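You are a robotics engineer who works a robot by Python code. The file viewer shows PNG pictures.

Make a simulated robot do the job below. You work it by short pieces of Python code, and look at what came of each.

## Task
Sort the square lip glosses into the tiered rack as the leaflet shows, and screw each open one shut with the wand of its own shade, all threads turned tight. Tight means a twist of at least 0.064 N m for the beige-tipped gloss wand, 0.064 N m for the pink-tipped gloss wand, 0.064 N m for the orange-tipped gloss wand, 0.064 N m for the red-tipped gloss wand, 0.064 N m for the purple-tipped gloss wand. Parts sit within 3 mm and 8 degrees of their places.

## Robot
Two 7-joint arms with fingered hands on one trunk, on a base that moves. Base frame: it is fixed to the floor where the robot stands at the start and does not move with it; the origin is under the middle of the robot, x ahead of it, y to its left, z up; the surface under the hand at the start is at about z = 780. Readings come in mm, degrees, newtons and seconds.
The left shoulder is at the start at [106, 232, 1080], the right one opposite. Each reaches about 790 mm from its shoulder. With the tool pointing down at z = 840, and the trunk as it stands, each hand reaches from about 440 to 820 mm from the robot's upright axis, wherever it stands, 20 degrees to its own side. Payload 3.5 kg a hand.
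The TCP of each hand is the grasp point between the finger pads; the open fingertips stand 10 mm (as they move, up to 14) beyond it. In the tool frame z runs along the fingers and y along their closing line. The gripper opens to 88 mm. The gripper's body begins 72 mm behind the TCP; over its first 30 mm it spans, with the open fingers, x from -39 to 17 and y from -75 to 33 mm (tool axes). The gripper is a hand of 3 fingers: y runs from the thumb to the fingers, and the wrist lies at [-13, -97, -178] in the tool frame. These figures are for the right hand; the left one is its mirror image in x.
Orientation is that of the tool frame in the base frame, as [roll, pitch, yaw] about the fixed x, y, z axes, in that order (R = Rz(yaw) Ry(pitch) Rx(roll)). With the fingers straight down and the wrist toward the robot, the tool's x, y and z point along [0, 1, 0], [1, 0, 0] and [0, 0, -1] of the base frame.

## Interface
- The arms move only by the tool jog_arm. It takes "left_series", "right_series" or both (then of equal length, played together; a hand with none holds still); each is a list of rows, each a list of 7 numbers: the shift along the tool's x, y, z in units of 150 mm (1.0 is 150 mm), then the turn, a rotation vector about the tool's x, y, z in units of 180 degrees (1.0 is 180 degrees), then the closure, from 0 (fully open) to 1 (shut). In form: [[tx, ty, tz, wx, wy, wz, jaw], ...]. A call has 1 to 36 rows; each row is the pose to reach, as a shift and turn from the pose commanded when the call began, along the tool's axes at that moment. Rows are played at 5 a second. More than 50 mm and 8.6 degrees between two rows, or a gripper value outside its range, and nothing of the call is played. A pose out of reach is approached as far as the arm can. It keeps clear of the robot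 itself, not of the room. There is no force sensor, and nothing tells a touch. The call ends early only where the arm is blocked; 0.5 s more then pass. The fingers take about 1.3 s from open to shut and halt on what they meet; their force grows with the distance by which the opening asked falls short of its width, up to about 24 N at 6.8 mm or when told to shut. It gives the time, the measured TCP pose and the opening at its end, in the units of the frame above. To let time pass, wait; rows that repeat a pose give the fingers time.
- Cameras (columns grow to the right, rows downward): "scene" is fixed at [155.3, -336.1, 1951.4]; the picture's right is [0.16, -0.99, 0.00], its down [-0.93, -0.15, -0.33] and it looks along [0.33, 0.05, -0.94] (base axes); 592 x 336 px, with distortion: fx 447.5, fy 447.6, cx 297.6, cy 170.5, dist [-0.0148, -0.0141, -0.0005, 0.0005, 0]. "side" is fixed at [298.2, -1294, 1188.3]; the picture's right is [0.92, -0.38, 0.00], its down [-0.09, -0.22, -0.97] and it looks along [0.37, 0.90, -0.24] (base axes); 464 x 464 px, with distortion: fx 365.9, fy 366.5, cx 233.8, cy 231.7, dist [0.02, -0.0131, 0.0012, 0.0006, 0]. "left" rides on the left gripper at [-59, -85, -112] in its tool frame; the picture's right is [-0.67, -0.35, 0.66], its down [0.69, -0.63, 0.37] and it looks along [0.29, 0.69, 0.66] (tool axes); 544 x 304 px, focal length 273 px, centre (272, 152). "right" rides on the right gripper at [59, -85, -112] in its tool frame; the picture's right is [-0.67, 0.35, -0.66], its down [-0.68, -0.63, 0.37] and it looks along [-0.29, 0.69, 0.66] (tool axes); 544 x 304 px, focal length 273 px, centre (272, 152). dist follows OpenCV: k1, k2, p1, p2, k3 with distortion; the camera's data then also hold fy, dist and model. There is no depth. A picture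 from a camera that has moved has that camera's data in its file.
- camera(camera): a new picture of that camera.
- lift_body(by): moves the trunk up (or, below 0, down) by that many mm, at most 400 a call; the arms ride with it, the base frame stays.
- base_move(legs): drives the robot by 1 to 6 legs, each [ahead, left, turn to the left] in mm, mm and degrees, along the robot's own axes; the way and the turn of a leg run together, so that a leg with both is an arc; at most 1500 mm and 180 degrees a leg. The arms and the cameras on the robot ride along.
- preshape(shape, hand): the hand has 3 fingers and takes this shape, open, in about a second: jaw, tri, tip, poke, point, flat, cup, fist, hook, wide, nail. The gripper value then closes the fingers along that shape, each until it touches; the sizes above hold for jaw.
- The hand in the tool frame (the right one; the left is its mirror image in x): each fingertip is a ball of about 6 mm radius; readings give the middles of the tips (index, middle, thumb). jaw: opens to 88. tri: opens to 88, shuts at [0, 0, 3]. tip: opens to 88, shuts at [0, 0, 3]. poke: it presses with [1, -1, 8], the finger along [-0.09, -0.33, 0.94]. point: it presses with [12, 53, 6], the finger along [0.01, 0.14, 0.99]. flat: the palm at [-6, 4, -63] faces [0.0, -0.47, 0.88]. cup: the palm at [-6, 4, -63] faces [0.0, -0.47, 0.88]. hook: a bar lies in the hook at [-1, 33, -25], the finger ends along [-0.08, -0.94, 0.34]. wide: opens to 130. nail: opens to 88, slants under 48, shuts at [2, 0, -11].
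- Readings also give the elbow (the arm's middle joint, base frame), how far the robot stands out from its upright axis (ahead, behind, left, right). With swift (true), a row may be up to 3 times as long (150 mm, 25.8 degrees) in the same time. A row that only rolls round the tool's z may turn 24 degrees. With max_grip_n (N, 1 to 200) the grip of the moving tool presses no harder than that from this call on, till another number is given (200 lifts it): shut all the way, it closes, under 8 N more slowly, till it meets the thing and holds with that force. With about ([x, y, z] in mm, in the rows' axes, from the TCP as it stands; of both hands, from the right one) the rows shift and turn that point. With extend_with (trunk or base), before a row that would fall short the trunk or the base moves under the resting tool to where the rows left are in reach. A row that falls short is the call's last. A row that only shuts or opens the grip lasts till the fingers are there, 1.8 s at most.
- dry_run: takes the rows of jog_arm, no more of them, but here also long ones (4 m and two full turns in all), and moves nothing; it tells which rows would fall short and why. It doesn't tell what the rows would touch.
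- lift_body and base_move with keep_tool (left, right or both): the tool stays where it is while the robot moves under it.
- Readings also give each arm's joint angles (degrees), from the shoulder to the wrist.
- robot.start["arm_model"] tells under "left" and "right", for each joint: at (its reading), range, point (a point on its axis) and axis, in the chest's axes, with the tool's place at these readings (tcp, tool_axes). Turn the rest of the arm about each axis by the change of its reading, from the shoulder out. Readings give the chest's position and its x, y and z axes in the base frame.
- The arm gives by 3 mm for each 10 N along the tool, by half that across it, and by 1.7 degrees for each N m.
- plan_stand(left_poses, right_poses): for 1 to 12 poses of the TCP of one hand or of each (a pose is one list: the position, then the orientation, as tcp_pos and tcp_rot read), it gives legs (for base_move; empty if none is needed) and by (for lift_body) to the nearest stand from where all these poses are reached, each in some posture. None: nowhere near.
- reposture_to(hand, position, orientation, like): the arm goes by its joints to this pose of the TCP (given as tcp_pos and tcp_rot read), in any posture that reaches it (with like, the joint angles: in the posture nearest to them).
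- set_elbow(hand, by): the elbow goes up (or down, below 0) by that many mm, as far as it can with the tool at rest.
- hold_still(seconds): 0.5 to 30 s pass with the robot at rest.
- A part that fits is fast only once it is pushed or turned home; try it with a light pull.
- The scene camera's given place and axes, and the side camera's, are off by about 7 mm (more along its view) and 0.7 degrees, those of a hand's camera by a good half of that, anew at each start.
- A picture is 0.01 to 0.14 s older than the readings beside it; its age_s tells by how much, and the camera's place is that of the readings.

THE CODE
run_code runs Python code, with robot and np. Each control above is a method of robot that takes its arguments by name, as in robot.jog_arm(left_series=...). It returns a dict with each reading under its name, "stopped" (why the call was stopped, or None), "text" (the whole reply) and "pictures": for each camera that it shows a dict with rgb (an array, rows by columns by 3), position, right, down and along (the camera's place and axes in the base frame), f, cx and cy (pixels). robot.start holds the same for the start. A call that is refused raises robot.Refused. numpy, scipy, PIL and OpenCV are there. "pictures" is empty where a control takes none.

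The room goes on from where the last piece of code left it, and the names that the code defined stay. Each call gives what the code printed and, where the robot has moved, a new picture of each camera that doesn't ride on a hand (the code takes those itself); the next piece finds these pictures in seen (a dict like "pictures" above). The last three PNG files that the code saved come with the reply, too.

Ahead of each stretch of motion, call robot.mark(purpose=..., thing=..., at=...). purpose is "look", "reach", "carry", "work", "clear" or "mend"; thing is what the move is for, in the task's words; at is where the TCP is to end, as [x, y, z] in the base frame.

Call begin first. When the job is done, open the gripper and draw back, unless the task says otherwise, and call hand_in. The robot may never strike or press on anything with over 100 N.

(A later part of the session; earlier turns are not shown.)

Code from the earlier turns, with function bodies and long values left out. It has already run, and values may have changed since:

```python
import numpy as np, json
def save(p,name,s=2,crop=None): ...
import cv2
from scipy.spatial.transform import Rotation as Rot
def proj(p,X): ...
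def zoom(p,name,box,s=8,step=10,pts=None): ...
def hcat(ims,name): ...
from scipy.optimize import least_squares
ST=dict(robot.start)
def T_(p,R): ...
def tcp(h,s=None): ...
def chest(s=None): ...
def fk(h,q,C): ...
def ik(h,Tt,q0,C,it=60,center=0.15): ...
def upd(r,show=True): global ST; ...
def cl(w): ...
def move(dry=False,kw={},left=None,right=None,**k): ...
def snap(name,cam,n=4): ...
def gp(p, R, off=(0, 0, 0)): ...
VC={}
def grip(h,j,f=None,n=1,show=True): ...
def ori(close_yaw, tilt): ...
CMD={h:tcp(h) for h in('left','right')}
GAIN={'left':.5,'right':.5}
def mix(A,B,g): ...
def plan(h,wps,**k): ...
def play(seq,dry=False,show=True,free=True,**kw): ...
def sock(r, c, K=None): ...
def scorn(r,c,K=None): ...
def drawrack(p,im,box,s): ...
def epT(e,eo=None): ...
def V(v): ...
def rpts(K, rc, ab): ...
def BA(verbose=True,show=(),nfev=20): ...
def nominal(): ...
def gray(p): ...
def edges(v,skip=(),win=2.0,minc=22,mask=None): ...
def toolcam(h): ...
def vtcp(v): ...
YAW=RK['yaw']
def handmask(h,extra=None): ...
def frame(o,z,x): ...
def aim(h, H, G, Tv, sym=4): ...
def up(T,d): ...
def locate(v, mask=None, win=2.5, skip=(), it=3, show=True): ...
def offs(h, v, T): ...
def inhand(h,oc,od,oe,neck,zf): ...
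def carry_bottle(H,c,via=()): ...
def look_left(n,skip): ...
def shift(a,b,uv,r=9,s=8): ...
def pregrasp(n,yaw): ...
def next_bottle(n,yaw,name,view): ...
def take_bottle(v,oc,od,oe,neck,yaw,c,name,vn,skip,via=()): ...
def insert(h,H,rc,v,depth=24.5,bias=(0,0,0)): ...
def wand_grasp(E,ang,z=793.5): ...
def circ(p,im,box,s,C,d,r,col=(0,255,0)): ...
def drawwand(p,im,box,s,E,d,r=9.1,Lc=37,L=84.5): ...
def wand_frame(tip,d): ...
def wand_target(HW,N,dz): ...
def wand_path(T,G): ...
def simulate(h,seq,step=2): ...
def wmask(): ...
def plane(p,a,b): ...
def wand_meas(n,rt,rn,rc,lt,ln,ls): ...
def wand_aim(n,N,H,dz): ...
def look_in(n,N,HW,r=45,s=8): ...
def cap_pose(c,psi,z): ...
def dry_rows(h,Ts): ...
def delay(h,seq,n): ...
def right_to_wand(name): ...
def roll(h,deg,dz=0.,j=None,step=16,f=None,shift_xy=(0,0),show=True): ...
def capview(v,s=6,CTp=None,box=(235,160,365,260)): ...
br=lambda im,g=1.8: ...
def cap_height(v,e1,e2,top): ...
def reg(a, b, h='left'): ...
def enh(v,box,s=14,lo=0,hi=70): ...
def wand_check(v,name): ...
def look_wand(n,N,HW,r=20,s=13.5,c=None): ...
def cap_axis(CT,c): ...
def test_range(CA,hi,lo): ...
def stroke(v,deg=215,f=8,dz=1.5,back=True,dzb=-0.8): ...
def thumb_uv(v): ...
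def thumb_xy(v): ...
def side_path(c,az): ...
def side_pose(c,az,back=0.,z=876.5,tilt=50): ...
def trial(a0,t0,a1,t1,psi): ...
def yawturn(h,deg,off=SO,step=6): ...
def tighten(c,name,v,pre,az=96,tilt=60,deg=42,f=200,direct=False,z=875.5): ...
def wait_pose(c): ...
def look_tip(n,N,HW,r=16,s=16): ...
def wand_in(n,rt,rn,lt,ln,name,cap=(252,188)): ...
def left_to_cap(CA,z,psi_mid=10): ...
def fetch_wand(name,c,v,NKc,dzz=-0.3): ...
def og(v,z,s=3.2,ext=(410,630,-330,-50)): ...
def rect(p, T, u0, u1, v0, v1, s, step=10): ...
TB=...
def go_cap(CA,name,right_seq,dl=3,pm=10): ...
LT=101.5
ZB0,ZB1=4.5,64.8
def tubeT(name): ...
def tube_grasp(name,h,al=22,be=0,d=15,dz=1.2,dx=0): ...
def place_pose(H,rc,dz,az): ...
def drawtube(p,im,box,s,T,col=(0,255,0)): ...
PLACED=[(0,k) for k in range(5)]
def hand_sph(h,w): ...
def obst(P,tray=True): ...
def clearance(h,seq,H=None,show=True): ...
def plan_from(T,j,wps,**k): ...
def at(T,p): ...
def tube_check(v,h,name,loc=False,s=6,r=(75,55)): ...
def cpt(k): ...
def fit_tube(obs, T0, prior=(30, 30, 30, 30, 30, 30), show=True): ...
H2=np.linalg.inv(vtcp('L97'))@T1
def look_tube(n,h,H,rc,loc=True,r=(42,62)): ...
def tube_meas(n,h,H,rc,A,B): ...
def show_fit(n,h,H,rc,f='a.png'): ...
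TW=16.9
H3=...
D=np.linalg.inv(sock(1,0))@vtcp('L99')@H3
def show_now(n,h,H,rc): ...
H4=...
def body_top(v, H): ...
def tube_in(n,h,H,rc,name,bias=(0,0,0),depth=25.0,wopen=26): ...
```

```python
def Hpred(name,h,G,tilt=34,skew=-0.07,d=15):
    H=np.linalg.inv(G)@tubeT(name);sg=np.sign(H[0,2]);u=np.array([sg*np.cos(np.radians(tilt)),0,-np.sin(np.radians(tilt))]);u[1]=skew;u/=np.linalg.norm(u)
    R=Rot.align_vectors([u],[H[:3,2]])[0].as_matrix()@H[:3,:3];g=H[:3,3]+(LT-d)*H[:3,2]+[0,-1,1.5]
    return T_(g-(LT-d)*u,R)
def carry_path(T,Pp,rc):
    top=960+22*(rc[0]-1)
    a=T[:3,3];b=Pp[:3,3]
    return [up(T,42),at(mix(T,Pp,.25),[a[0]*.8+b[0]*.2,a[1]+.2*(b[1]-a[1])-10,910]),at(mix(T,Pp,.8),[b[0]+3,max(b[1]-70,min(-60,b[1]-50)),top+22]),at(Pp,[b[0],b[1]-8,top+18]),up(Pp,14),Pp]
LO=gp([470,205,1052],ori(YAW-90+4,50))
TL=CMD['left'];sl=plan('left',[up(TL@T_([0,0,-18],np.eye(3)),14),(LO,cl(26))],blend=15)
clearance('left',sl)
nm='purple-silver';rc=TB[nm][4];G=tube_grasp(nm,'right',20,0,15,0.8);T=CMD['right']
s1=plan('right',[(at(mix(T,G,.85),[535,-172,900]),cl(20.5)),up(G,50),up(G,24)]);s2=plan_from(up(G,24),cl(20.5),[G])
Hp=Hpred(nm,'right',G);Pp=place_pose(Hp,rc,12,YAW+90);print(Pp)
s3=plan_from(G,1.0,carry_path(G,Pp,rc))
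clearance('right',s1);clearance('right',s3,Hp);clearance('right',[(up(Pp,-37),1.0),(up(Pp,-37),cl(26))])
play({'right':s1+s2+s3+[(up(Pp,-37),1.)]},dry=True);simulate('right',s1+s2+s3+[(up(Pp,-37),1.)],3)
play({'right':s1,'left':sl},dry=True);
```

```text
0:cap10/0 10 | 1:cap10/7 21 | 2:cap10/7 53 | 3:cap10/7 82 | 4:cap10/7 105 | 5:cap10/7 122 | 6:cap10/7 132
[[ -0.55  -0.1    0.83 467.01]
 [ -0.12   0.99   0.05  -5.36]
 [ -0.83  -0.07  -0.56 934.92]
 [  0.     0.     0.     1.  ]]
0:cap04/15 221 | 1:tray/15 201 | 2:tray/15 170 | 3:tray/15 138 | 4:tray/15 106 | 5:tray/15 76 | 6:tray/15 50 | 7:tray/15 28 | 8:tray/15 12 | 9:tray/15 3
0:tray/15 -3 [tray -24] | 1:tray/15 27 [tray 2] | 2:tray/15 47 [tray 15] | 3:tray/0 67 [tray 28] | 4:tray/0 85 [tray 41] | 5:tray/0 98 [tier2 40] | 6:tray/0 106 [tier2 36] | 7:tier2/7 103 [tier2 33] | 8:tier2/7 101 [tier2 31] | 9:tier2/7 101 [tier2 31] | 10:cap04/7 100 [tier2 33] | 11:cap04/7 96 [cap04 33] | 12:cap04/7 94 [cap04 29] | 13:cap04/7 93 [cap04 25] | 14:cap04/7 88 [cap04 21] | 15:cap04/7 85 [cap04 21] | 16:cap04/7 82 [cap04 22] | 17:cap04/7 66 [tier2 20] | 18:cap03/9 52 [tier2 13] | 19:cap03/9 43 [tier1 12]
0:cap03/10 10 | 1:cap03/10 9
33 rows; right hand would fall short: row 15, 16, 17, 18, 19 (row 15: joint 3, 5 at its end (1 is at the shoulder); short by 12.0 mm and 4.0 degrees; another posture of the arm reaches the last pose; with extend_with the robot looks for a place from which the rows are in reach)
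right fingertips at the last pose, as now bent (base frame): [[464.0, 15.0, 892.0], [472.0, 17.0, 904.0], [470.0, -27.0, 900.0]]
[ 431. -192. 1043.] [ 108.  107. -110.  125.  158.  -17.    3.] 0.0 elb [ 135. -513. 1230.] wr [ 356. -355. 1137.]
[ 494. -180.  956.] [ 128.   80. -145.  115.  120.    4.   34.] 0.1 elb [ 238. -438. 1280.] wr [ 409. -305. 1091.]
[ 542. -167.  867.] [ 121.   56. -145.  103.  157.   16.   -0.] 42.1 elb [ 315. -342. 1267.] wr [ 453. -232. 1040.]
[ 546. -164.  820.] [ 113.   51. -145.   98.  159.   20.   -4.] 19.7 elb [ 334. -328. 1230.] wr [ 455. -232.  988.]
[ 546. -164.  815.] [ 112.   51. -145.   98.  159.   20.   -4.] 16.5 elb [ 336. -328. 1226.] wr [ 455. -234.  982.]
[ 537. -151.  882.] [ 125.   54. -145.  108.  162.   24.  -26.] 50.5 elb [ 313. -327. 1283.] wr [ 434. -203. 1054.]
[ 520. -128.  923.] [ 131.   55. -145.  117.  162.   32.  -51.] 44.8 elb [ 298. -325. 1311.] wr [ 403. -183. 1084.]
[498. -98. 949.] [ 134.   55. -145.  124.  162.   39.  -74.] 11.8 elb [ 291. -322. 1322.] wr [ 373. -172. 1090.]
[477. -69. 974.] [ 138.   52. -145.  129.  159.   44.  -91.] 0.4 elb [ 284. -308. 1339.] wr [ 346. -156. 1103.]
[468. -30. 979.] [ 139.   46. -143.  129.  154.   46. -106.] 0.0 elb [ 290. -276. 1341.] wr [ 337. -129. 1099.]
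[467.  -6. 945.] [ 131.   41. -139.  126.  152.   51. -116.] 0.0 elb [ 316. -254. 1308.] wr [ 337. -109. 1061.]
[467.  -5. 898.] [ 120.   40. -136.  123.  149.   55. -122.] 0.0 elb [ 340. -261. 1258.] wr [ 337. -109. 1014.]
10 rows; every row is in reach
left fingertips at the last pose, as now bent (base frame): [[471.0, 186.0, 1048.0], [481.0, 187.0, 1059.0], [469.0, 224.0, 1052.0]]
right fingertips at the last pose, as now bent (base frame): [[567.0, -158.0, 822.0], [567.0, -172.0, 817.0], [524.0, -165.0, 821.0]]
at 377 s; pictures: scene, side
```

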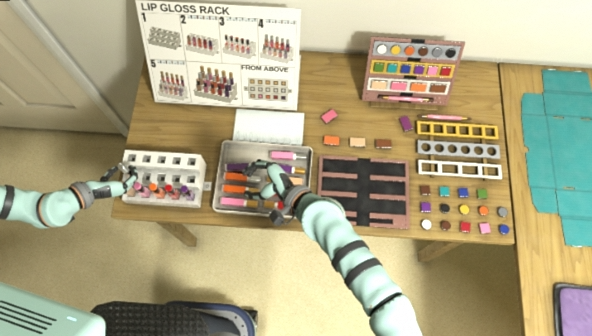

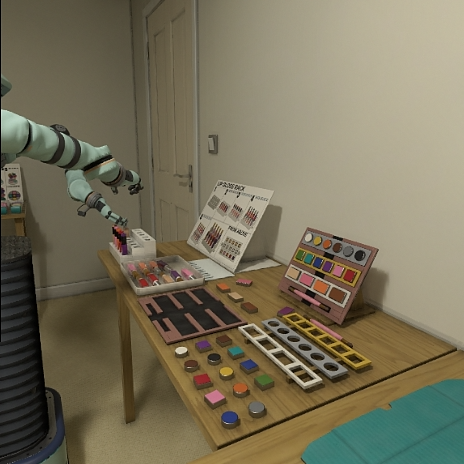

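```python
W=up(G,[0,0,75]);C=chest();q0=np.array(ST['right_joint angles'])
for seed in([80,45,-80,100,60,-45,120],[70,55,-60,110,60,-55,130],[100,50,-100,105,50,-30,130]):
    q,e,P=ik('right',W,seed,C,center=.1);print(q.round(),round(e,1),P[3].round())
    qq=q.copy();o=[]
    for T,j in (s2+s3+[(up(Pp,-37),1.)])[::4]:
        qq,e,P=ik('right',T,qq,C,it=20,center=.05);o.append(qq.round())
    print(np.array(o))
    print([fk('right',q0+(q-q0)*t,C)[0][:3,3].round().tolist() for t in np.linspace(0,1,7)])
```

```text
[ 74.  72. -79. 104.  66. -44.  89.] 0.0 [ 275. -447. 1126.]
[[ 66.  66. -78.  98.  56. -39.  90.]
 [ 72.  71. -78. 106.  58. -44.  86.]
 [ 79.  73. -78. 118.  51. -49.  72.]
 [ 84.  72. -80. 127.  44. -53.  56.]
 [ 90.  68. -84. 131.  39. -53.  35.]
 [ 87.  59. -87. 127.  30. -52.  26.]]
[[415.0, -193.0, 1062.0], [429.0, -199.0, 1030.0], [446.0, -202.0, 996.0], [467.0, -200.0, 962.0], [492.0, -191.0, 929.0], [519.0, -178.0, 899.0], [546.0, -164.0, 871.0]]
[ 66.  70. -68. 104.  68. -49.  85.] 0.0 [ 268. -451. 1102.]
[[ 60.  65. -69.  98.  58. -43.  85.]
 [ 65.  69. -68. 106.  61. -48.  82.]
 [ 72.  72. -69. 118.  54. -53.  67.]
 [ 77.  71. -72. 127.  47. -56.  51.]
 [ 84.  67. -77. 131.  43. -55.  30.]
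 [ 81.  59. -81. 127.  33. -54.  20.]]
[[415.0, -193.0, 1062.0], [427.0, -197.0, 1031.0], [443.0, -197.0, 996.0], [464.0, -192.0, 962.0], [489.0, -182.0, 929.0], [517.0, -170.0, 898.0], [546.0, -164.0, 871.0]]
[ 81.  72. -88. 104.  65. -39.  92.] 0.0 [ 280. -442. 1146.]
[[ 72.  66. -86.  98.  53. -35.  95.]
 [ 78.  71. -85. 106.  56. -41.  89.]
 [ 84.  74. -85. 118.  49. -47.  75.]
 [ 89.  72. -87. 127.  41. -51.  59.]
 [ 95.  68. -90. 131.  37. -51.  39.]
 [ 91.  59. -92. 127.  28. -51.  30.]]
[[415.0, -193.0, 1062.0], [430.0, -201.0, 1029.0], [448.0, -205.0, 995.0], [470.0, -205.0, 962.0], [495.0, -197.0, 929.0], [521.0, -183.0, 899.0], [546.0, -164.0, 871.0]]
at 377 s; pictures: none, as the robot has not moved
```

```python
robot.mark(purpose='clear',thing='beige lip gloss, silver cap',at=LO[:3,3].tolist())
play({'left':sl})
robot.mark(purpose='reach',thing='purple lip gloss, silver cap',at=G[:3,3].tolist())
r=upd(robot.reposture_to(hand='right',position=W[:3,3].tolist(),orientation=np.degrees(Rot.from_matrix(W[:3,:3]).as_euler('xyz')).tolist(),like=[70,72,-73,104,66,-46,87]))
CMD['right']=tcp('right');GAIN['right']=.5
s1=plan('right',[(up(G,48),cl(20.5)),up(G,24)],vmax=20)
print(play({'right':s1+s2+s3+[(up(Pp,-37),1.)]},dry=True)['text'][:30])
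play({'right':s1})
def tube_check(v,h,name,loc=False):
    snap(v,h,6)
    if loc: locate(v,handmask(h),skip=PLACED)
    p=V(v);T=tubeT(name);uv=proj(p,[T[:3,3],T[:3,3]+LT*T[:3,2]]);c=uv.mean(0);e=np.abs(uv[0]-uv[1])/2+28;box=(c[0]-e[0],c[1]-e[1],c[0]+e[0],c[1]+e[1]);s=min(1000/(2*e[0]),900/(2*e[1]))
    a=br(zoom(p,None,box,s),1.3);drawtube(p,a,box,s,T)
    B=T_(T[:3,3]*[1,1,0]+[0,0,800.6],np.stack([T[:3,2],np.cross([0,0,1],T[:3,2]),[0,0,1]],1));b=rect(p,B,-10,115,-50,50,7,10)
    for x0,x1 in((ZB0,ZB1),):cv2.rectangle(b,(int((x0+10)*7),int((50-TW/2)*7)),(int((x1+10)*7),int((50+TW/2)*7)),(0,255,0),1)
    hcat([a,b],'a.png')
tube_check('R100','right',nm);snap('L100','left');save(V('L100'),'b.png');print(ST['chest position'])
```

```text
left t 378.7 n 7 pos [ 469.4  203.5 1053.1] err [-0.6 -1.5  1.1] [ 0.02 -0.1  -0.17] w 25.3 q [ 143.   75. -140.  125.    6.  -12.   56.] elb [ 141.  437. 1330.]
t 380.9 stopped None
left [469.3, 203.7, 1052.8] [180.0, -50.2, 9.1] w 25.3 q [144.8, 74.2, -141.8, 125.3, 3.1, -11.9, 60.1]
right [546.2, -163.9, 872.2] [-179.6, -20.1, 92.9] w 30.2 q [69.4, 71.5, -71.9, 104.8, 67.7, -47.2, 86.8]
27 rows; every row is in reach
right fingertips at the last pose, as now bent (base frame): [[465.0, 15.0, 889.0], [473.0, 17.0, 901.0], [471.0, -27.0, 897.0]]
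every row is in reach
right fi
right t 382.2 n 4 pos [ 547.9 -164.6  820.1] err [ 1.63 -0.35 -0.2 ] [ 0.21 -0.18  0.23] w 19.6 q [ 63.  67. -72. 100.  59. -43.  88.] elb [ 270. -445. 1080.]
[-20.9, -8.8, 1130.8]
at 382 s; pictures: scene, side, a.png, b.png
```

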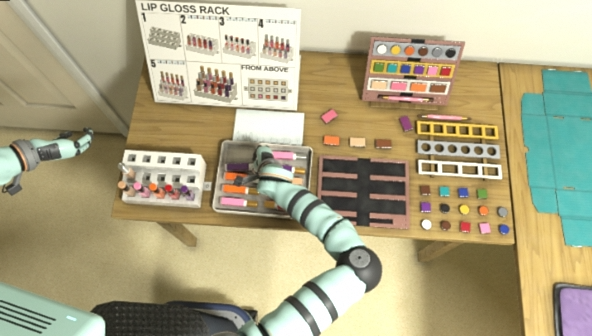

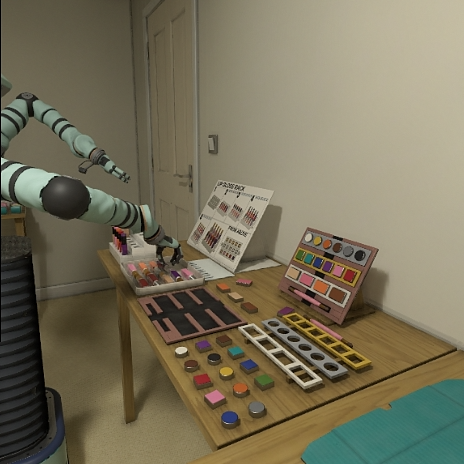

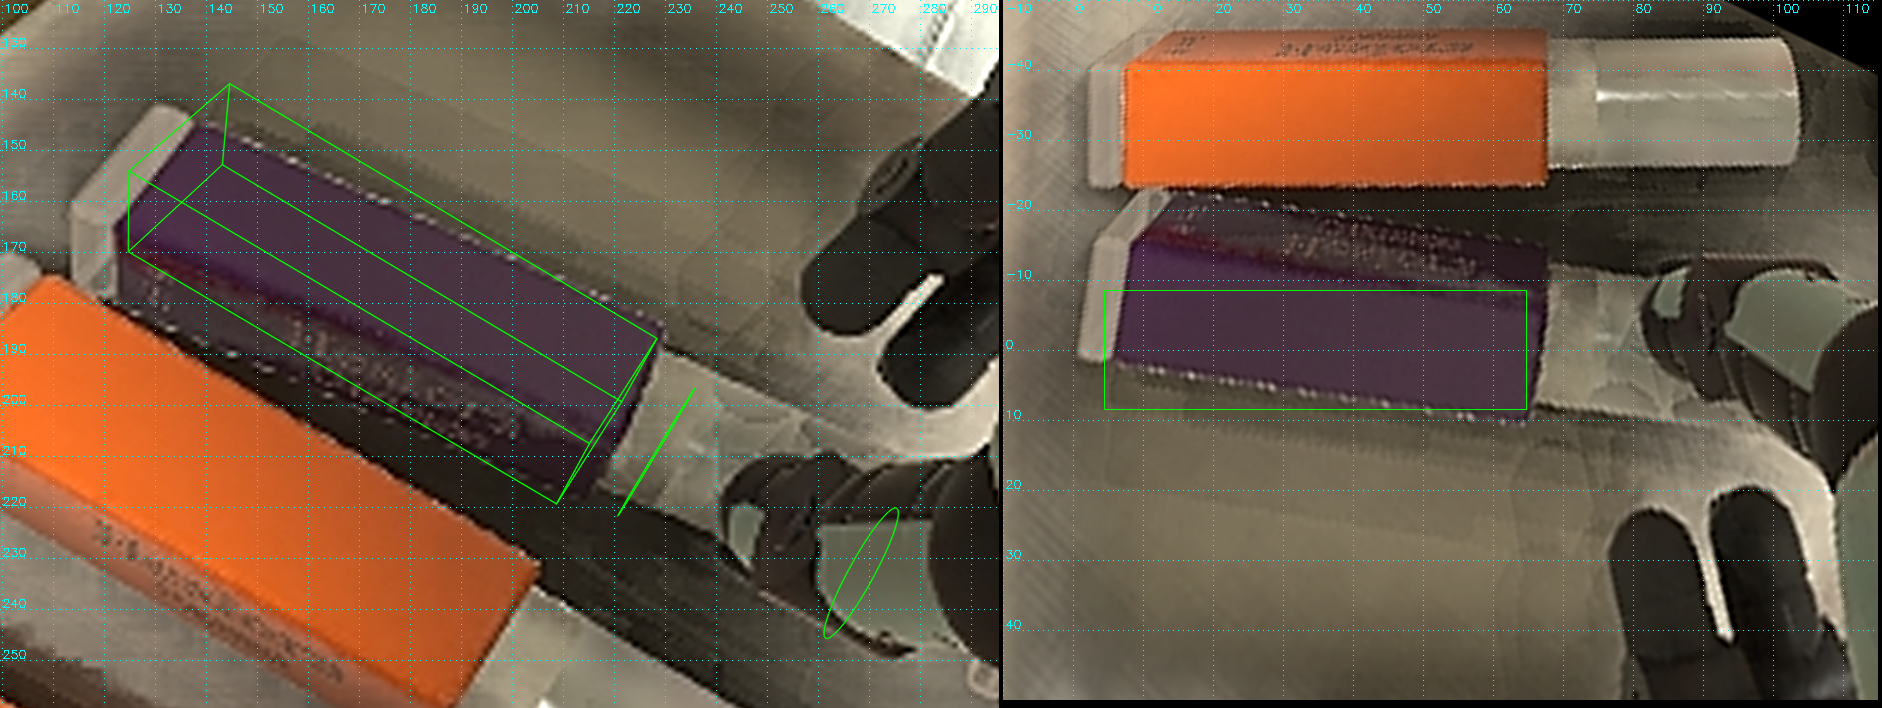

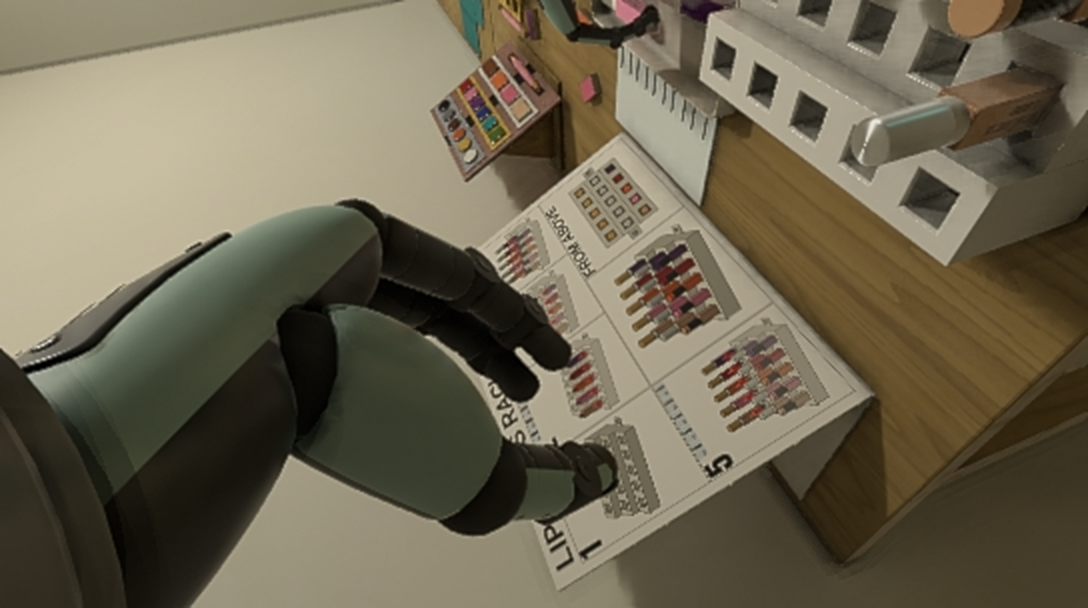

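```python
def Bframe(name):
    T=tubeT(name);return T_(T[:3,3]*[1,1,0]+[0,0,800.6],np.stack([T[:3,2],np.cross([0,0,1],T[:3,2]),[0,0,1]],1))
def tube_set(name,B,p0,p1):
    # middles of the coloured top face's base end (p0) and cap end (p1) in frame B
    P0,P1=[(B@[*p,0,1])[:3] for p in(p0,p1)];u=(P1-P0)/np.linalg.norm(P1-P0);E=P1+(LT-ZB1)*u;s=TB[name][3]
    a=np.degrees(np.arctan2(-s*u[0],s*u[1]));print(name,TB[name][:3],'->',E[:2],a,'len',np.linalg.norm(P1-P0));TB[name]=(E[0],E[1],a,s,TB[name][4])
B=Bframe(nm);tube_set(nm,B,(6.7,-6.7),(66.5,1.5));tube_set('orange-silver',B,(7.5,-32.3),(67.7,-32.6))
def campose_test(T):
    p=dict(toolcam('left'));q=dict(p);q['position']=T[:3,:3]@p['position']+T[:3,3]
    for k in('right','down','along'):q[k]=T[:3,:3]@p[k]
    return np.round(proj(q,[up(sock(r,c),dz)[:3,3] for r,c in((1,1),(1,4),(2,0),(2,4)) for dz in(0,80)])).tolist()
for yw in(-20,-28):
  for tl in(50,40):
    c0=V('L100')['position'];R=ori(YAW-90+yw,tl);LO=T_(c0+[0,-10,-15]-R@np.array([-59,-85,-112.]),R);print(yw,tl,LO[:3,3],campose_test(LO))
def tube_take(name,h,v,al=20,be=0,d=15,dz=0.5,dx=0,f=7):
    G=tube_grasp(name,h,al,be,d,dz,dx);Gc=offs(h,v,G)
    move(**{h:[up(Gc,17),Gc]},vmax=12,v0=6,v1=4,blend=3,kw=dict(free=False))
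    grip(h,1.0,f,n=2);snap(v+'g',h,6);p=V(v+'g');T=tubeT(name)
    uv=proj(p,[T[:3,3],T[:3,3]+LT*T[:3,2]]);c=uv.mean(0);e=np.abs(uv[0]-uv[1])/2+28;box=(c[0]-e[0],c[1]-e[1],c[0]+e[0],c[1]+e[1]);s=min(1000/(2*e[0]),900/(2*e[1]))
    a=br(zoom(p,None,box,s),1.3);drawtube(p,a,box,s,T);hcat([a],'b.png');print('off target',vtcp(v+'g')[:3,3]-G[:3,3]);return G
G=tube_take(nm,'right','R100')
```

```text
purple-silver (546.8, -180.1, 3.0) -> [ 553.35 -181.12] 10.807917674058771 len 60.35958913047702
orange-silver (511.2, -183.0, 4.6) -> [ 514.21 -184.71] 2.714475223143356 len 60.20074750366478
-20 50 [ 431.38  146.97 1034.95] [[485.0, 131.0], [407.0, 158.0], [390.0, 104.0], [333.0, 122.0], [507.0, 202.0], [422.0, 239.0], [376.0, 140.0], [321.0, 158.0]]
-20 40 [ 425.06  148.63 1013.87] [[440.0, 170.0], [370.0, 188.0], [359.0, 135.0], [305.0, 144.0], [454.0, 239.0], [376.0, 268.0], [343.0, 167.0], [289.0, 178.0]]
-28 50 [ 414.6   134.43 1034.95] [[502.0, 159.0], [423.0, 190.0], [400.0, 136.0], [344.0, 155.0], [537.0, 235.0], [448.0, 277.0], [389.0, 172.0], [334.0, 192.0]]
-28 40 [ 408.58  136.96 1013.87] [[453.0, 199.0], [382.0, 220.0], [366.0, 166.0], [311.0, 178.0], [478.0, 273.0], [397.0, 308.0], [352.0, 200.0], [297.0, 214.0]]
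right t 383.8 n 6 pos [ 550.1 -164.7  797.4] err [0.01 0.   0.13] [ 0.03 -0.21 -0.49] w 21.9 q [ 64.  65. -75.  94.  65. -34.  71.] elb [ 276. -438. 1081.]
right w 14.1 [[5.3, 11.7, 3.6], [-8.4, 13.0, 3.1], [0.0, -13.4, 2.4]] [ 550.1 -165.1  797.6] None
off target [ 0.38 -0.98  0.35]
at 385 s; pictures: scene, side, b.png
```

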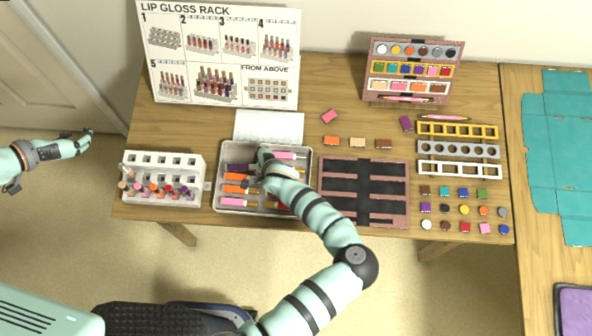

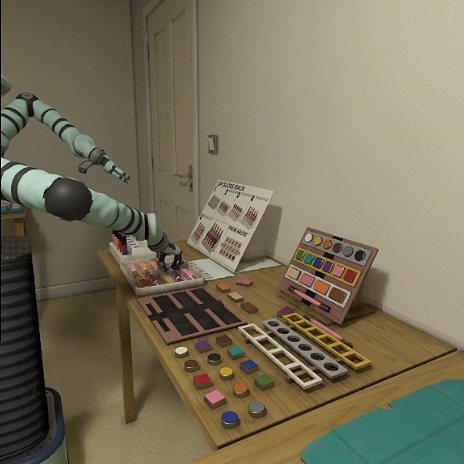

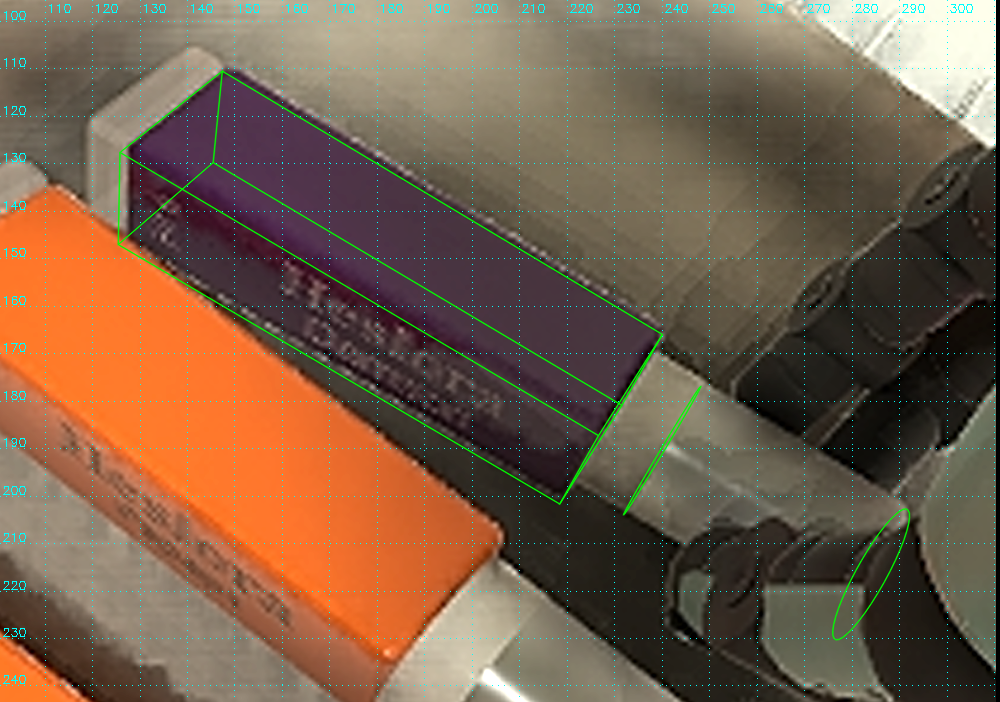

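```python
def tube_carry(name,G,n,tilt=36,az=YAW+90,left=None,hover=13,path=None,skew=-0.06):
    rc=TB[name][4];Hp=Hpred(name,'right',G,tilt,skew);Pp=place_pose(Hp,rc,hover,az)
    s3=plan('right',(path or carry_path)(CMD['right'],Pp,rc),v0=10);clearance('right',s3,Hp);clearance('right',[(up(Pp,-25-hover),1.0),(up(Pp,-25-hover),cl(26))])
    seq={'right':s3};sd={'right':s3+[(up(Pp,-25-hover),1.)]}
    if left is not None: seq['left']=sd['left']=plan('left',left,vmax=20)
    assert 'every row' in play(sd,dry=True)['text']
    c,m=name.split('-');robot.mark(purpose='carry',thing=f'{c} lip gloss, {m} cap',at=up(Pp,-25-hover)[:3,3].tolist())
    play(seq);look_tube(n,'right',Hp,rc);return Hp
LO=gp([437,195,1040],ori(YAW-90-22,48));print(campose_test(LO))
Hp=tube_carry(nm,G,'101',left=[LO])
```

```text
[[440.0, 116.0], [373.0, 136.0], [368.0, 100.0], [317.0, 113.0], [455.0, 173.0], [383.0, 199.0], [356.0, 132.0], [306.0, 146.0]]
0:tray/15 -5 [tray -25] | 1:tray/15 22 [tray -5] | 2:tray/15 45 [tray 12] | 3:tray/0 66 [tray 25] | 4:tray/0 85 [tray 39] | 5:tray/0 99 [tier2 42] | 6:tier2/7 105 [tier2 37] | 7:tier2/7 102 [tier2 36] | 8:tier2/7 100 [tier2 34] | 9:tier2/7 101 [tier2 34] | 10:cap04/7 98 [tier2 37] | 11:cap04/7 95 [cap04 31] | 12:cap04/7 94 [cap04 27] | 13:cap04/7 89 [cap04 22] | 14:cap04/7 85 [cap04 20] | 15:cap04/7 83 [cap04 22] | 16:cap04/7 68 [tier2 22] | 17:cap04/7 54 [tier2 13] | 18:cap03/9 45 [tier2 13]
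0:cap03/10 11 | 1:cap03/10 10
20 rows; every row is in reach
left fingertips at the last pose, as now bent (base frame): [[430.0, 177.0, 1036.0], [440.0, 174.0, 1047.0], [445.0, 213.0, 1040.0]]
right fingertips at the last pose, as now bent (base frame): [[465.0, 6.0, 890.0], [473.0, 9.0, 901.0], [470.0, -19.0, 896.0]]
right t 390.0 n 19 pos [466.4  -3.5 933.3] err [-0.94  1.83 -2.75] [-0.15 -0.07 -0.32] w 14.3 q [ 82.  58. -83. 127.  33. -54.  22.] elb [ 323. -386. 1124.]
left t 390.0 n 19 pos [ 435.1  196.  1040.5] err [-1.9  1.   0.5] [0.12 0.17 0.  ] w 25.3 q [ 130.   84. -127.  120.  -13.   23.   38.] elb [ 126.  475. 1285.]
R101 edges 29 rms 0.79 d [0.01 0.05 0.07] [ 0.26 -0.2   0.24] tcp [466.31  -4.52 933.53]
L101 edges 23 rms 0.48 d [0.01 0.11 0.  ] [ 0.2  -0.07 -0.  ] tcp [ 437.8   195.47 1039.49]
[[5.6, 11.1, 3.8], [-9.8, 13.3, 3.8], [0.0, -13.4, 2.4]]
at 390 s; pictures: scene, side, a.png
```

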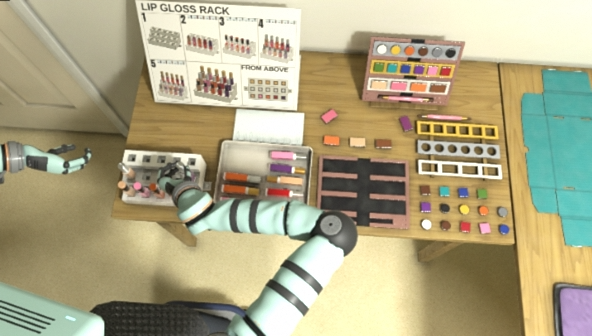

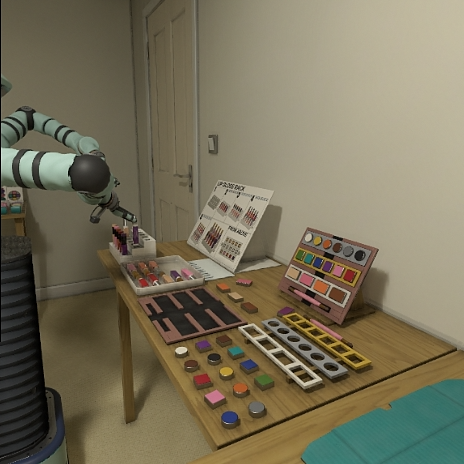

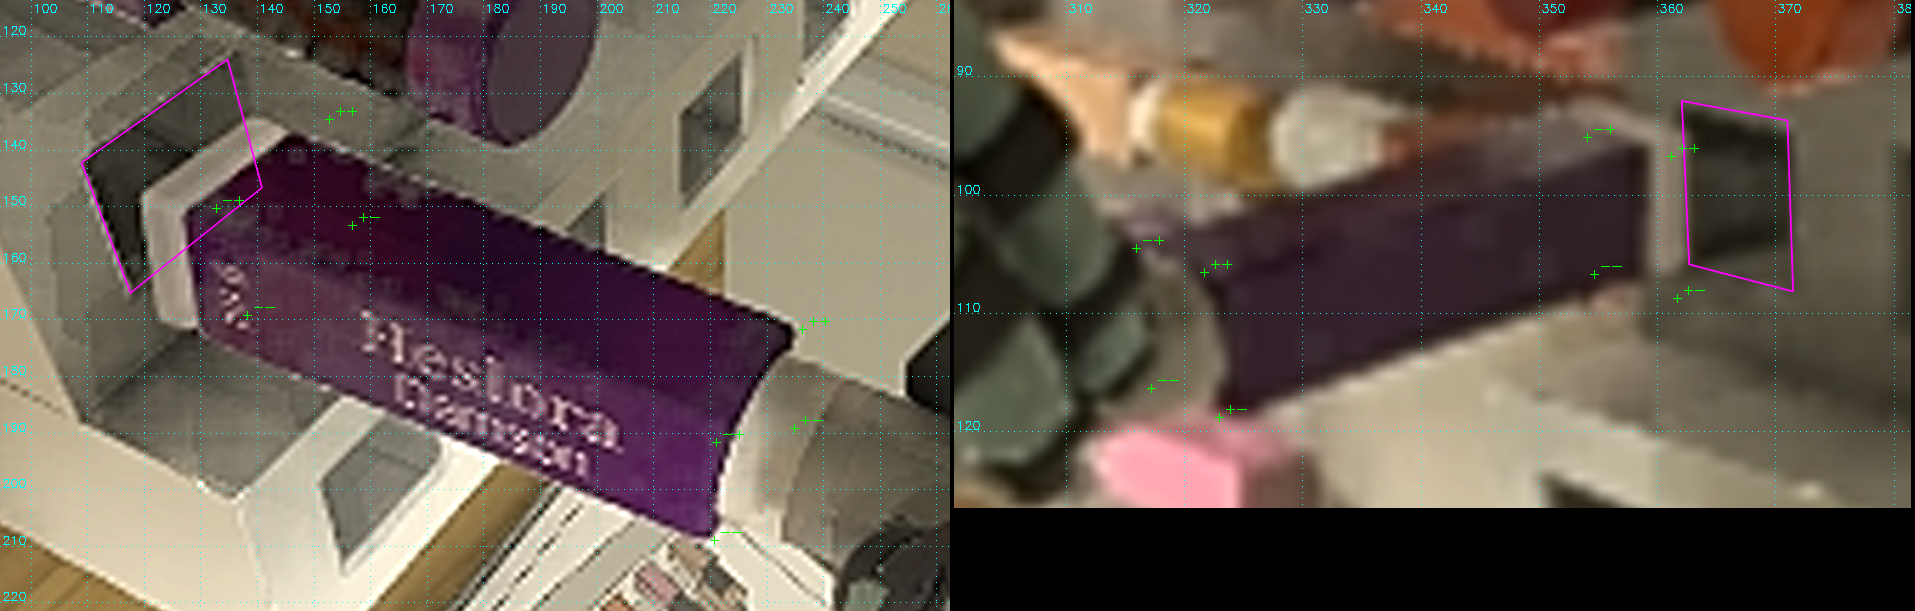

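```python
H=tube_meas('101','right',Hp,(1,4),{'++2':(234.8,171.3),'--2':(221.2,208.8),'++1':(146.3,137),'-+1':(127,151.3),'--1':(129.7,172.7)},{'+-2':(323.2,118.8),'++1':(359.3,95.8),'+-1':(359.3,106.6),'-+1':(353.5,92.8)})
show_fit('101','right',H,(1,4))
```

```text
d [ 1.76 -0.22 -0.52  1.32  5.21 -7.84] res [ 0.5 -0.4 -1.3  0.2  0.1 -0.  -0.   0.   0.1  0.2  0.1  0.   0.4 -0.3  0.1  0.4 -1.7 -0.1] [(1, 1, 2), (-1, -1, 2), (1, 1, 1), (-1, 1, 1), (-1, -1, 1), (1, -1, 2), (1, 1, 1), (1, -1, 1), (-1, 1, 1)]
foot-socket [-3.08 -5.25 10.36] lean [1.57 5.22] yaw -8.117013976985277 | grip pt [-1.97  0.49  5.4 ] dir [-0.83  0.03 -0.56] tilt 34.27020830823444
at 390 s; pictures: a.png
```

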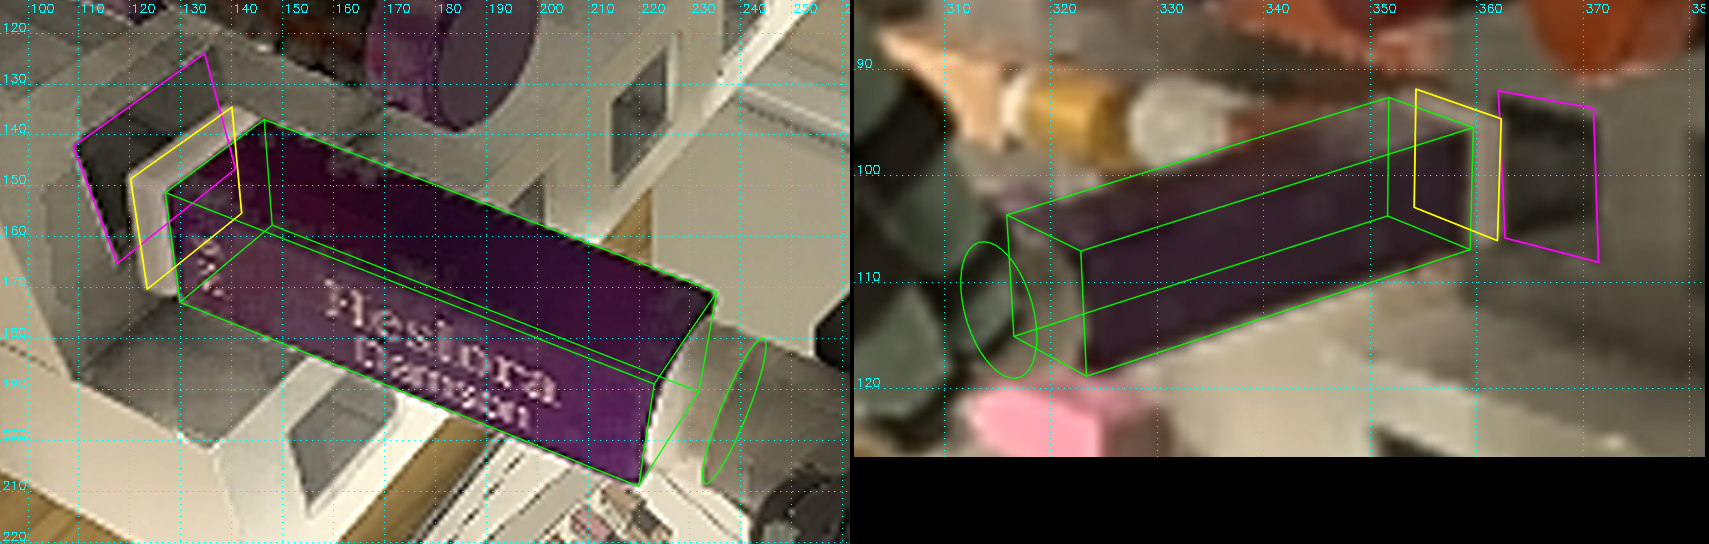

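```python
def tube_edges(v,T,win):
    p=V(v);o=(np.linalg.inv(T)@np.append(p['position'],1))[:3];w=TW/2;img=p['rgb'].astype(np.float32)
    vis={(1,0):o[0]>w,(-1,0):o[0]<-w,(0,1):o[1]>w,(0,-1):o[1]<-w};E=[]
    for a in(-1,1):
        for b in(-1,1):
            if vis[(a,0)]!=vis[(0,b)]: E+=[((a*w,b*w,z),(0,0,1)) for z in np.linspace(ZB0+3,ZB1-4,14)]
    for(a,b),ok in vis.items():
        if ok:
            for t in np.linspace(-5,5,4): E+=[((a*w+t*abs(b),b*w+t*abs(a),ZB0),(abs(b),abs(a),0))]
    out=[];ss=np.arange(-win-1,win+1.01,.25)
    for X,t in E:
        X=np.array(X,float);t=np.array(t,float);uv=proj(p,np.array([X,X+t])@T[:3,:3].T+T[:3,3]);d=uv[1]-uv[0];d/=np.linalg.norm(d);n=np.array([-d[1],d[0]])
        pr=np.mean([cv2.remap(img,(uv[0,0]+k*d[0]+ss*n[0]).astype(np.float32)[None],(uv[0,1]+k*d[1]+ss*n[1]).astype(np.float32)[None],cv2.INTER_LINEAR)[0] for k in(-1,0,1)],0)
        pr=np.sqrt(pr+4);g=np.linalg.norm(pr[8:]-pr[:-8],axis=1);s=ss[4:-4];i=np.argmax(g*np.exp(-(s/(1.3*win))**2))
        if 0<i<len(g)-1 and g[i]>0.7:
            m=(np.abs(s-s[i])<=.8);ww=np.maximum(g[m]-.7*g[i],0);out.append((X,n,uv[0]+n*(s[m]@ww/ww.sum())))
    return out
def refit(n,h,H,rc,wins=(3,2,1.5)):
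    o='left' if h=='right' else 'right';vs=[h[0].upper()+n,o[0].upper()+n];T0=vtcp(vs[0])@H;d=np.zeros(6)
    mk=lambda d:T0@T_([0,0,LT-15],np.eye(3))@T_(d[:3],Rot.from_rotvec(np.radians(d[3:])).as_matrix())@T_([0,0,15-LT],np.eye(3))
    for win in wins:
        E=[(V(v),tube_edges(v,mk(d),win*(1 if v==vs[0] else .7))) for v in vs]
        A=[(p,np.array([e[0] for e in ee]),np.array([e[1] for e in ee]),np.array([e[2] for e in ee])) for p,ee in E if ee]
        def f(d):
            T=mk(d);return np.concatenate([((proj(p,X@T[:3,:3].T+T[:3,3])-U)*N).sum(1)/.6 for p,X,N,U in A]+[d/np.array([.6,.6,1,1.5,1.5,1.5])])
        s=least_squares(f,d,loss='cauchy');d=s.x
    T=mk(d);D=np.linalg.inv(sock(*rc))@T
    print('refit d',d,'n',[len(a[1]) for a in A],'med',np.median(np.abs(s.fun[:-6]))*.6,'| foot-socket',D[:3,3],'lean',np.degrees(D[:2,2]),'yaw',round((np.degrees(np.arctan2(D[1,0],D[0,0]))+45)%90-45,1))
    return np.linalg.inv(vtcp(vs[0]))@T
def tube_aim(n,n2,H,rc,h='right'):
    move(**{h:[aim(h,H,up(sock(*rc),4.5),vtcp(h[0].upper()+n))]},kw=dict(free=False))
    look_tube(n2,h,H,rc);H=refit(n2,h,H,rc);show_fit(n2,h,H,rc);return H
H=refit('101','right',H,(1,4))
H=tube_aim('101','102',H,(1,4))
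```

```text
refit d [ 0.02 -0.38  0.17  0.45  0.19  0.57] n [36, 35] med 0.19308736476067828 | foot-socket [-3.42 -5.45 10.56] lean [2.04 5.34] yaw -7.5
right t 391.3 n 4 pos [468.3  -7.8 927.5] err [ 0.53  0.39 -1.75] [-0.22 -0.4  -0.34] w 12.5 q [ 76.  62. -81. 125.  22. -36.  16.] elb [ 305. -409. 1112.]
R102 edges 21 rms 0.89 d [ 0.02 -0.03  0.13] [-0.33 -0.38 -0.01] tcp [469.5   -8.02 927.4 ]
L102 edges 31 rms 0.46 d [0.03 0.07 0.01] [ 0.1  -0.08  0.01] tcp [ 437.95  195.17 1039.75]
[[5.6, 11.1, 3.8], [-8.8, 11.8, 3.4], [0.2, -14.6, 2.7]]
refit d [-0.99  0.29  0.57 -0.15  0.46  1.66] n [36, 35] med 0.16378808646184595 | foot-socket [ 2.49 -2.07  4.84] lean [-0.23  0.55] yaw 1.7
at 391 s; pictures: scene, side, a.png
```

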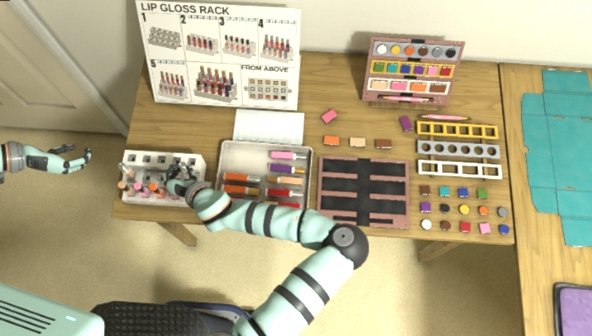

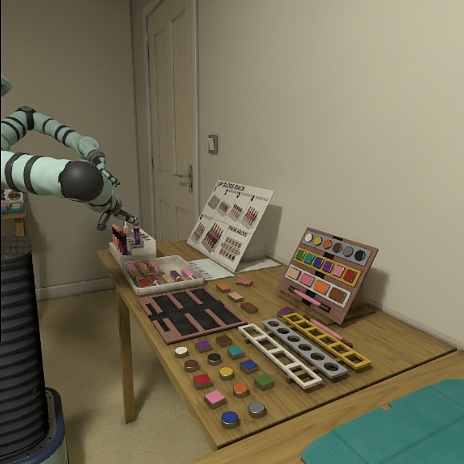

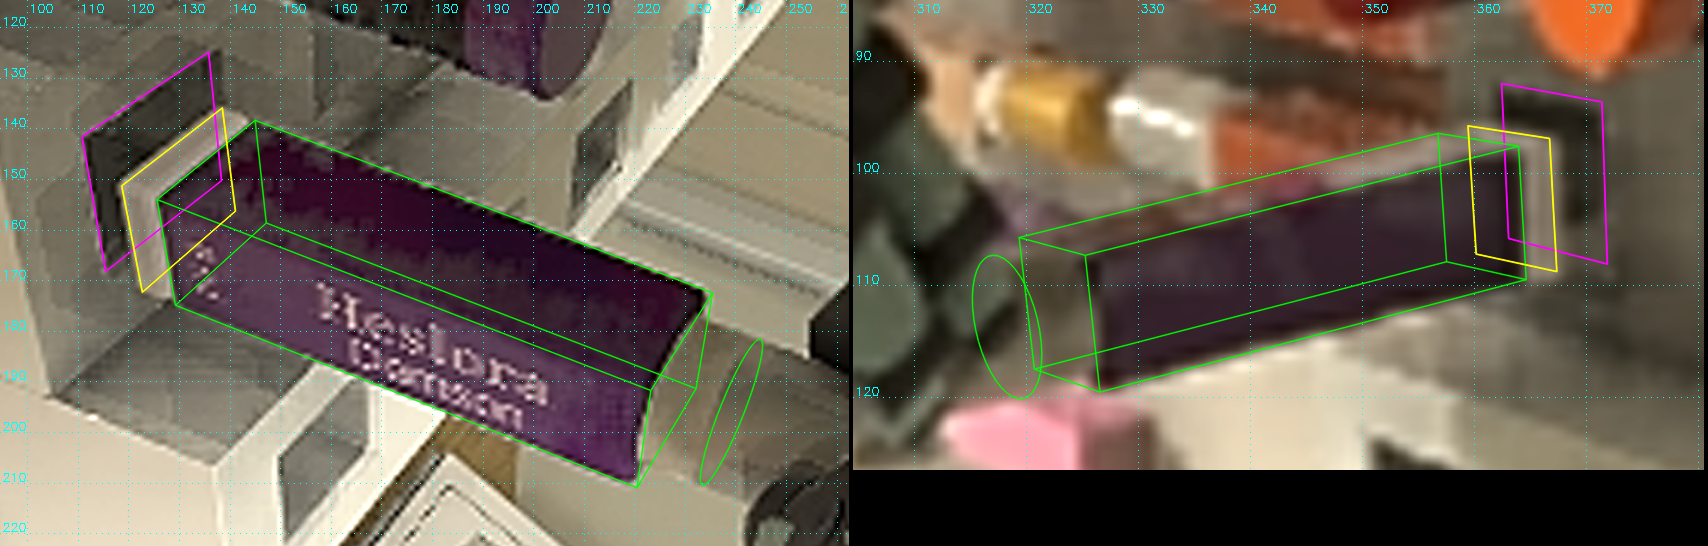

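```python
print(tube_in('102','right',H,(1,4),'purple lip gloss, silver cap'))
```

```text
right t 392.5 n 4 pos [466.7  -6.9 915.4] err [ 1.2   0.1  -0.04] [-0.26 -0.28 -0.02] w 13.0 q [ 73.  61. -80. 125.  19. -38.  18.] elb [ 305. -411. 1096.]
colour end 64.0 63.75
right t 393.6 n 3 pos [465.7  -6.9 898.8] err [ 0.2   0.1  -0.64] [-0.26 -0.28 -0.02] w 13.1 q [ 70.  60. -79. 123.  16. -37.  17.] elb [ 300. -412. 1081.]
colour end 63.5
right w 23.8 [[5.5, 18.5, 3.1], [-9.2, 19.2, 3.6], [-0.3, -18.7, 3.1]] [465.9  -6.7 898.3] None
True
at 395 s; pictures: scene, side, a.png
```

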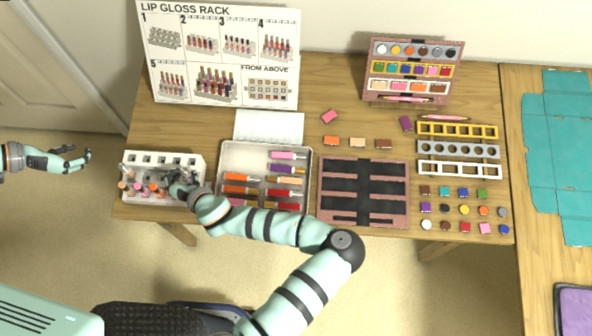

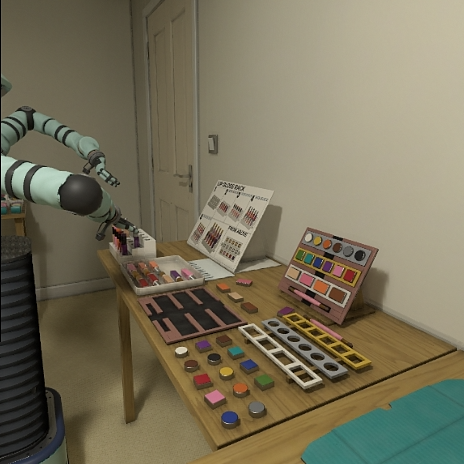

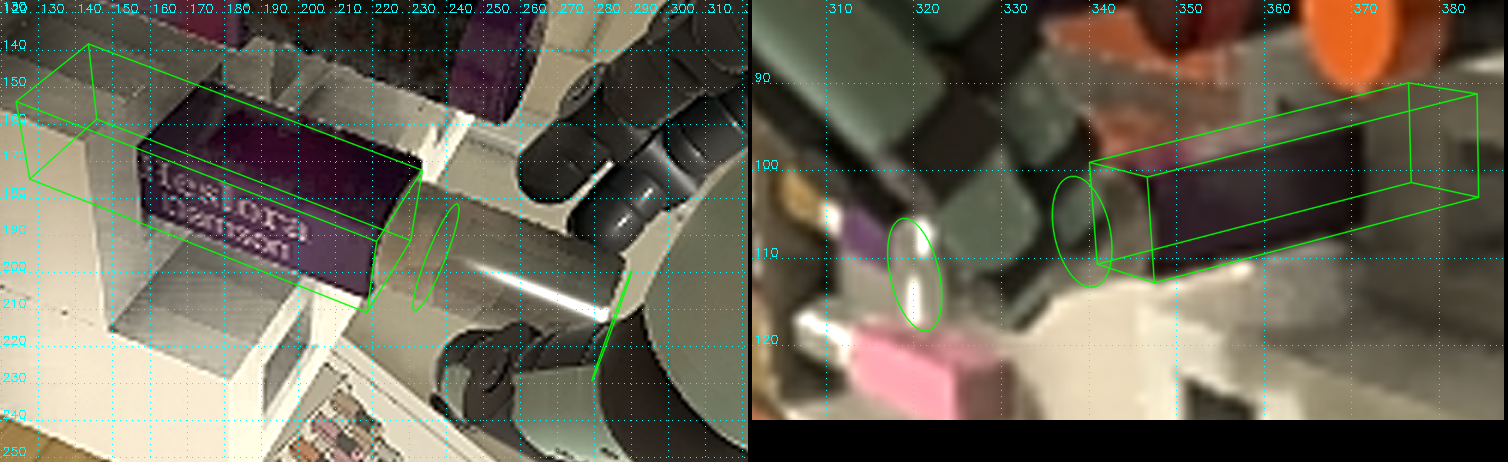

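```python
def tube_go(name,n,al=20,be=0,w=20.5,d=15,dx=0,mid=None):
    G=tube_grasp(name,'right',al,be,d,.5,dx);T=CMD['right'];a=T[:3,3];b=G[:3,3]
    A=up(T@T_([0,0,-14],np.eye(3)),26)
    ws=[A]+(mid or [at(mix(T,G,.25),[a[0]*.8+b[0]*.2-8,min(a[1]-40,-50),a[2]+48])])+[(at(mix(T,G,.9),[b[0]*.9+a[0]*.1,b[1]*.92+a[1]*.08,890]),cl(w)),up(G,48),up(G,24)]
    s=plan('right',ws,v0=12,blend=18);clearance('right',s)
    assert 'every row' in play({'right':s+[(G,cl(w))]},dry=True)['text']
    c,m=name.split('-');robot.mark(purpose='reach',thing=f'{c} lip gloss, {m} cap',at=G[:3,3].tolist())
    play({'right':s});tube_check('R'+n,'right',name)
nm='red-silver';tube_go(nm,'103',be=4,w=19.5)
```

```text
0:cap14/0 7 | 1:cap14/7 19 | 2:cap14/7 20 | 3:cap14/7 25 | 4:cap14/7 32 | 5:cap14/7 40 | 6:cap14/8 55 | 7:cap14/9 73 | 8:cap14/9 94 | 9:tray/0 100 | 10:tray/0 94 | 11:tray/0 89 | 12:tray/0 83 | 13:tray/0 78 | 14:tray/0 70 | 15:tray/15 51 | 16:tray/15 30 | 17:tray/15 14 | 18:tray/15 3
20 rows; every row is in reach
right fingertips at the last pose, as now bent (base frame): [[507.0, -285.0, 796.0], [509.0, -298.0, 791.0], [470.0, -294.0, 792.0]]
right t 399.3 n 19 pos [ 489.  -293.   819.6] err [ 0.52 -0.88 -0.42] [ 0.18 -0.21  0.26] w 20.7 q [ 48.  88. -68. 108.  55. -20.  72.] elb [ 183. -512. 1128.]
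at 399 s; pictures: scene, side, a.png
```

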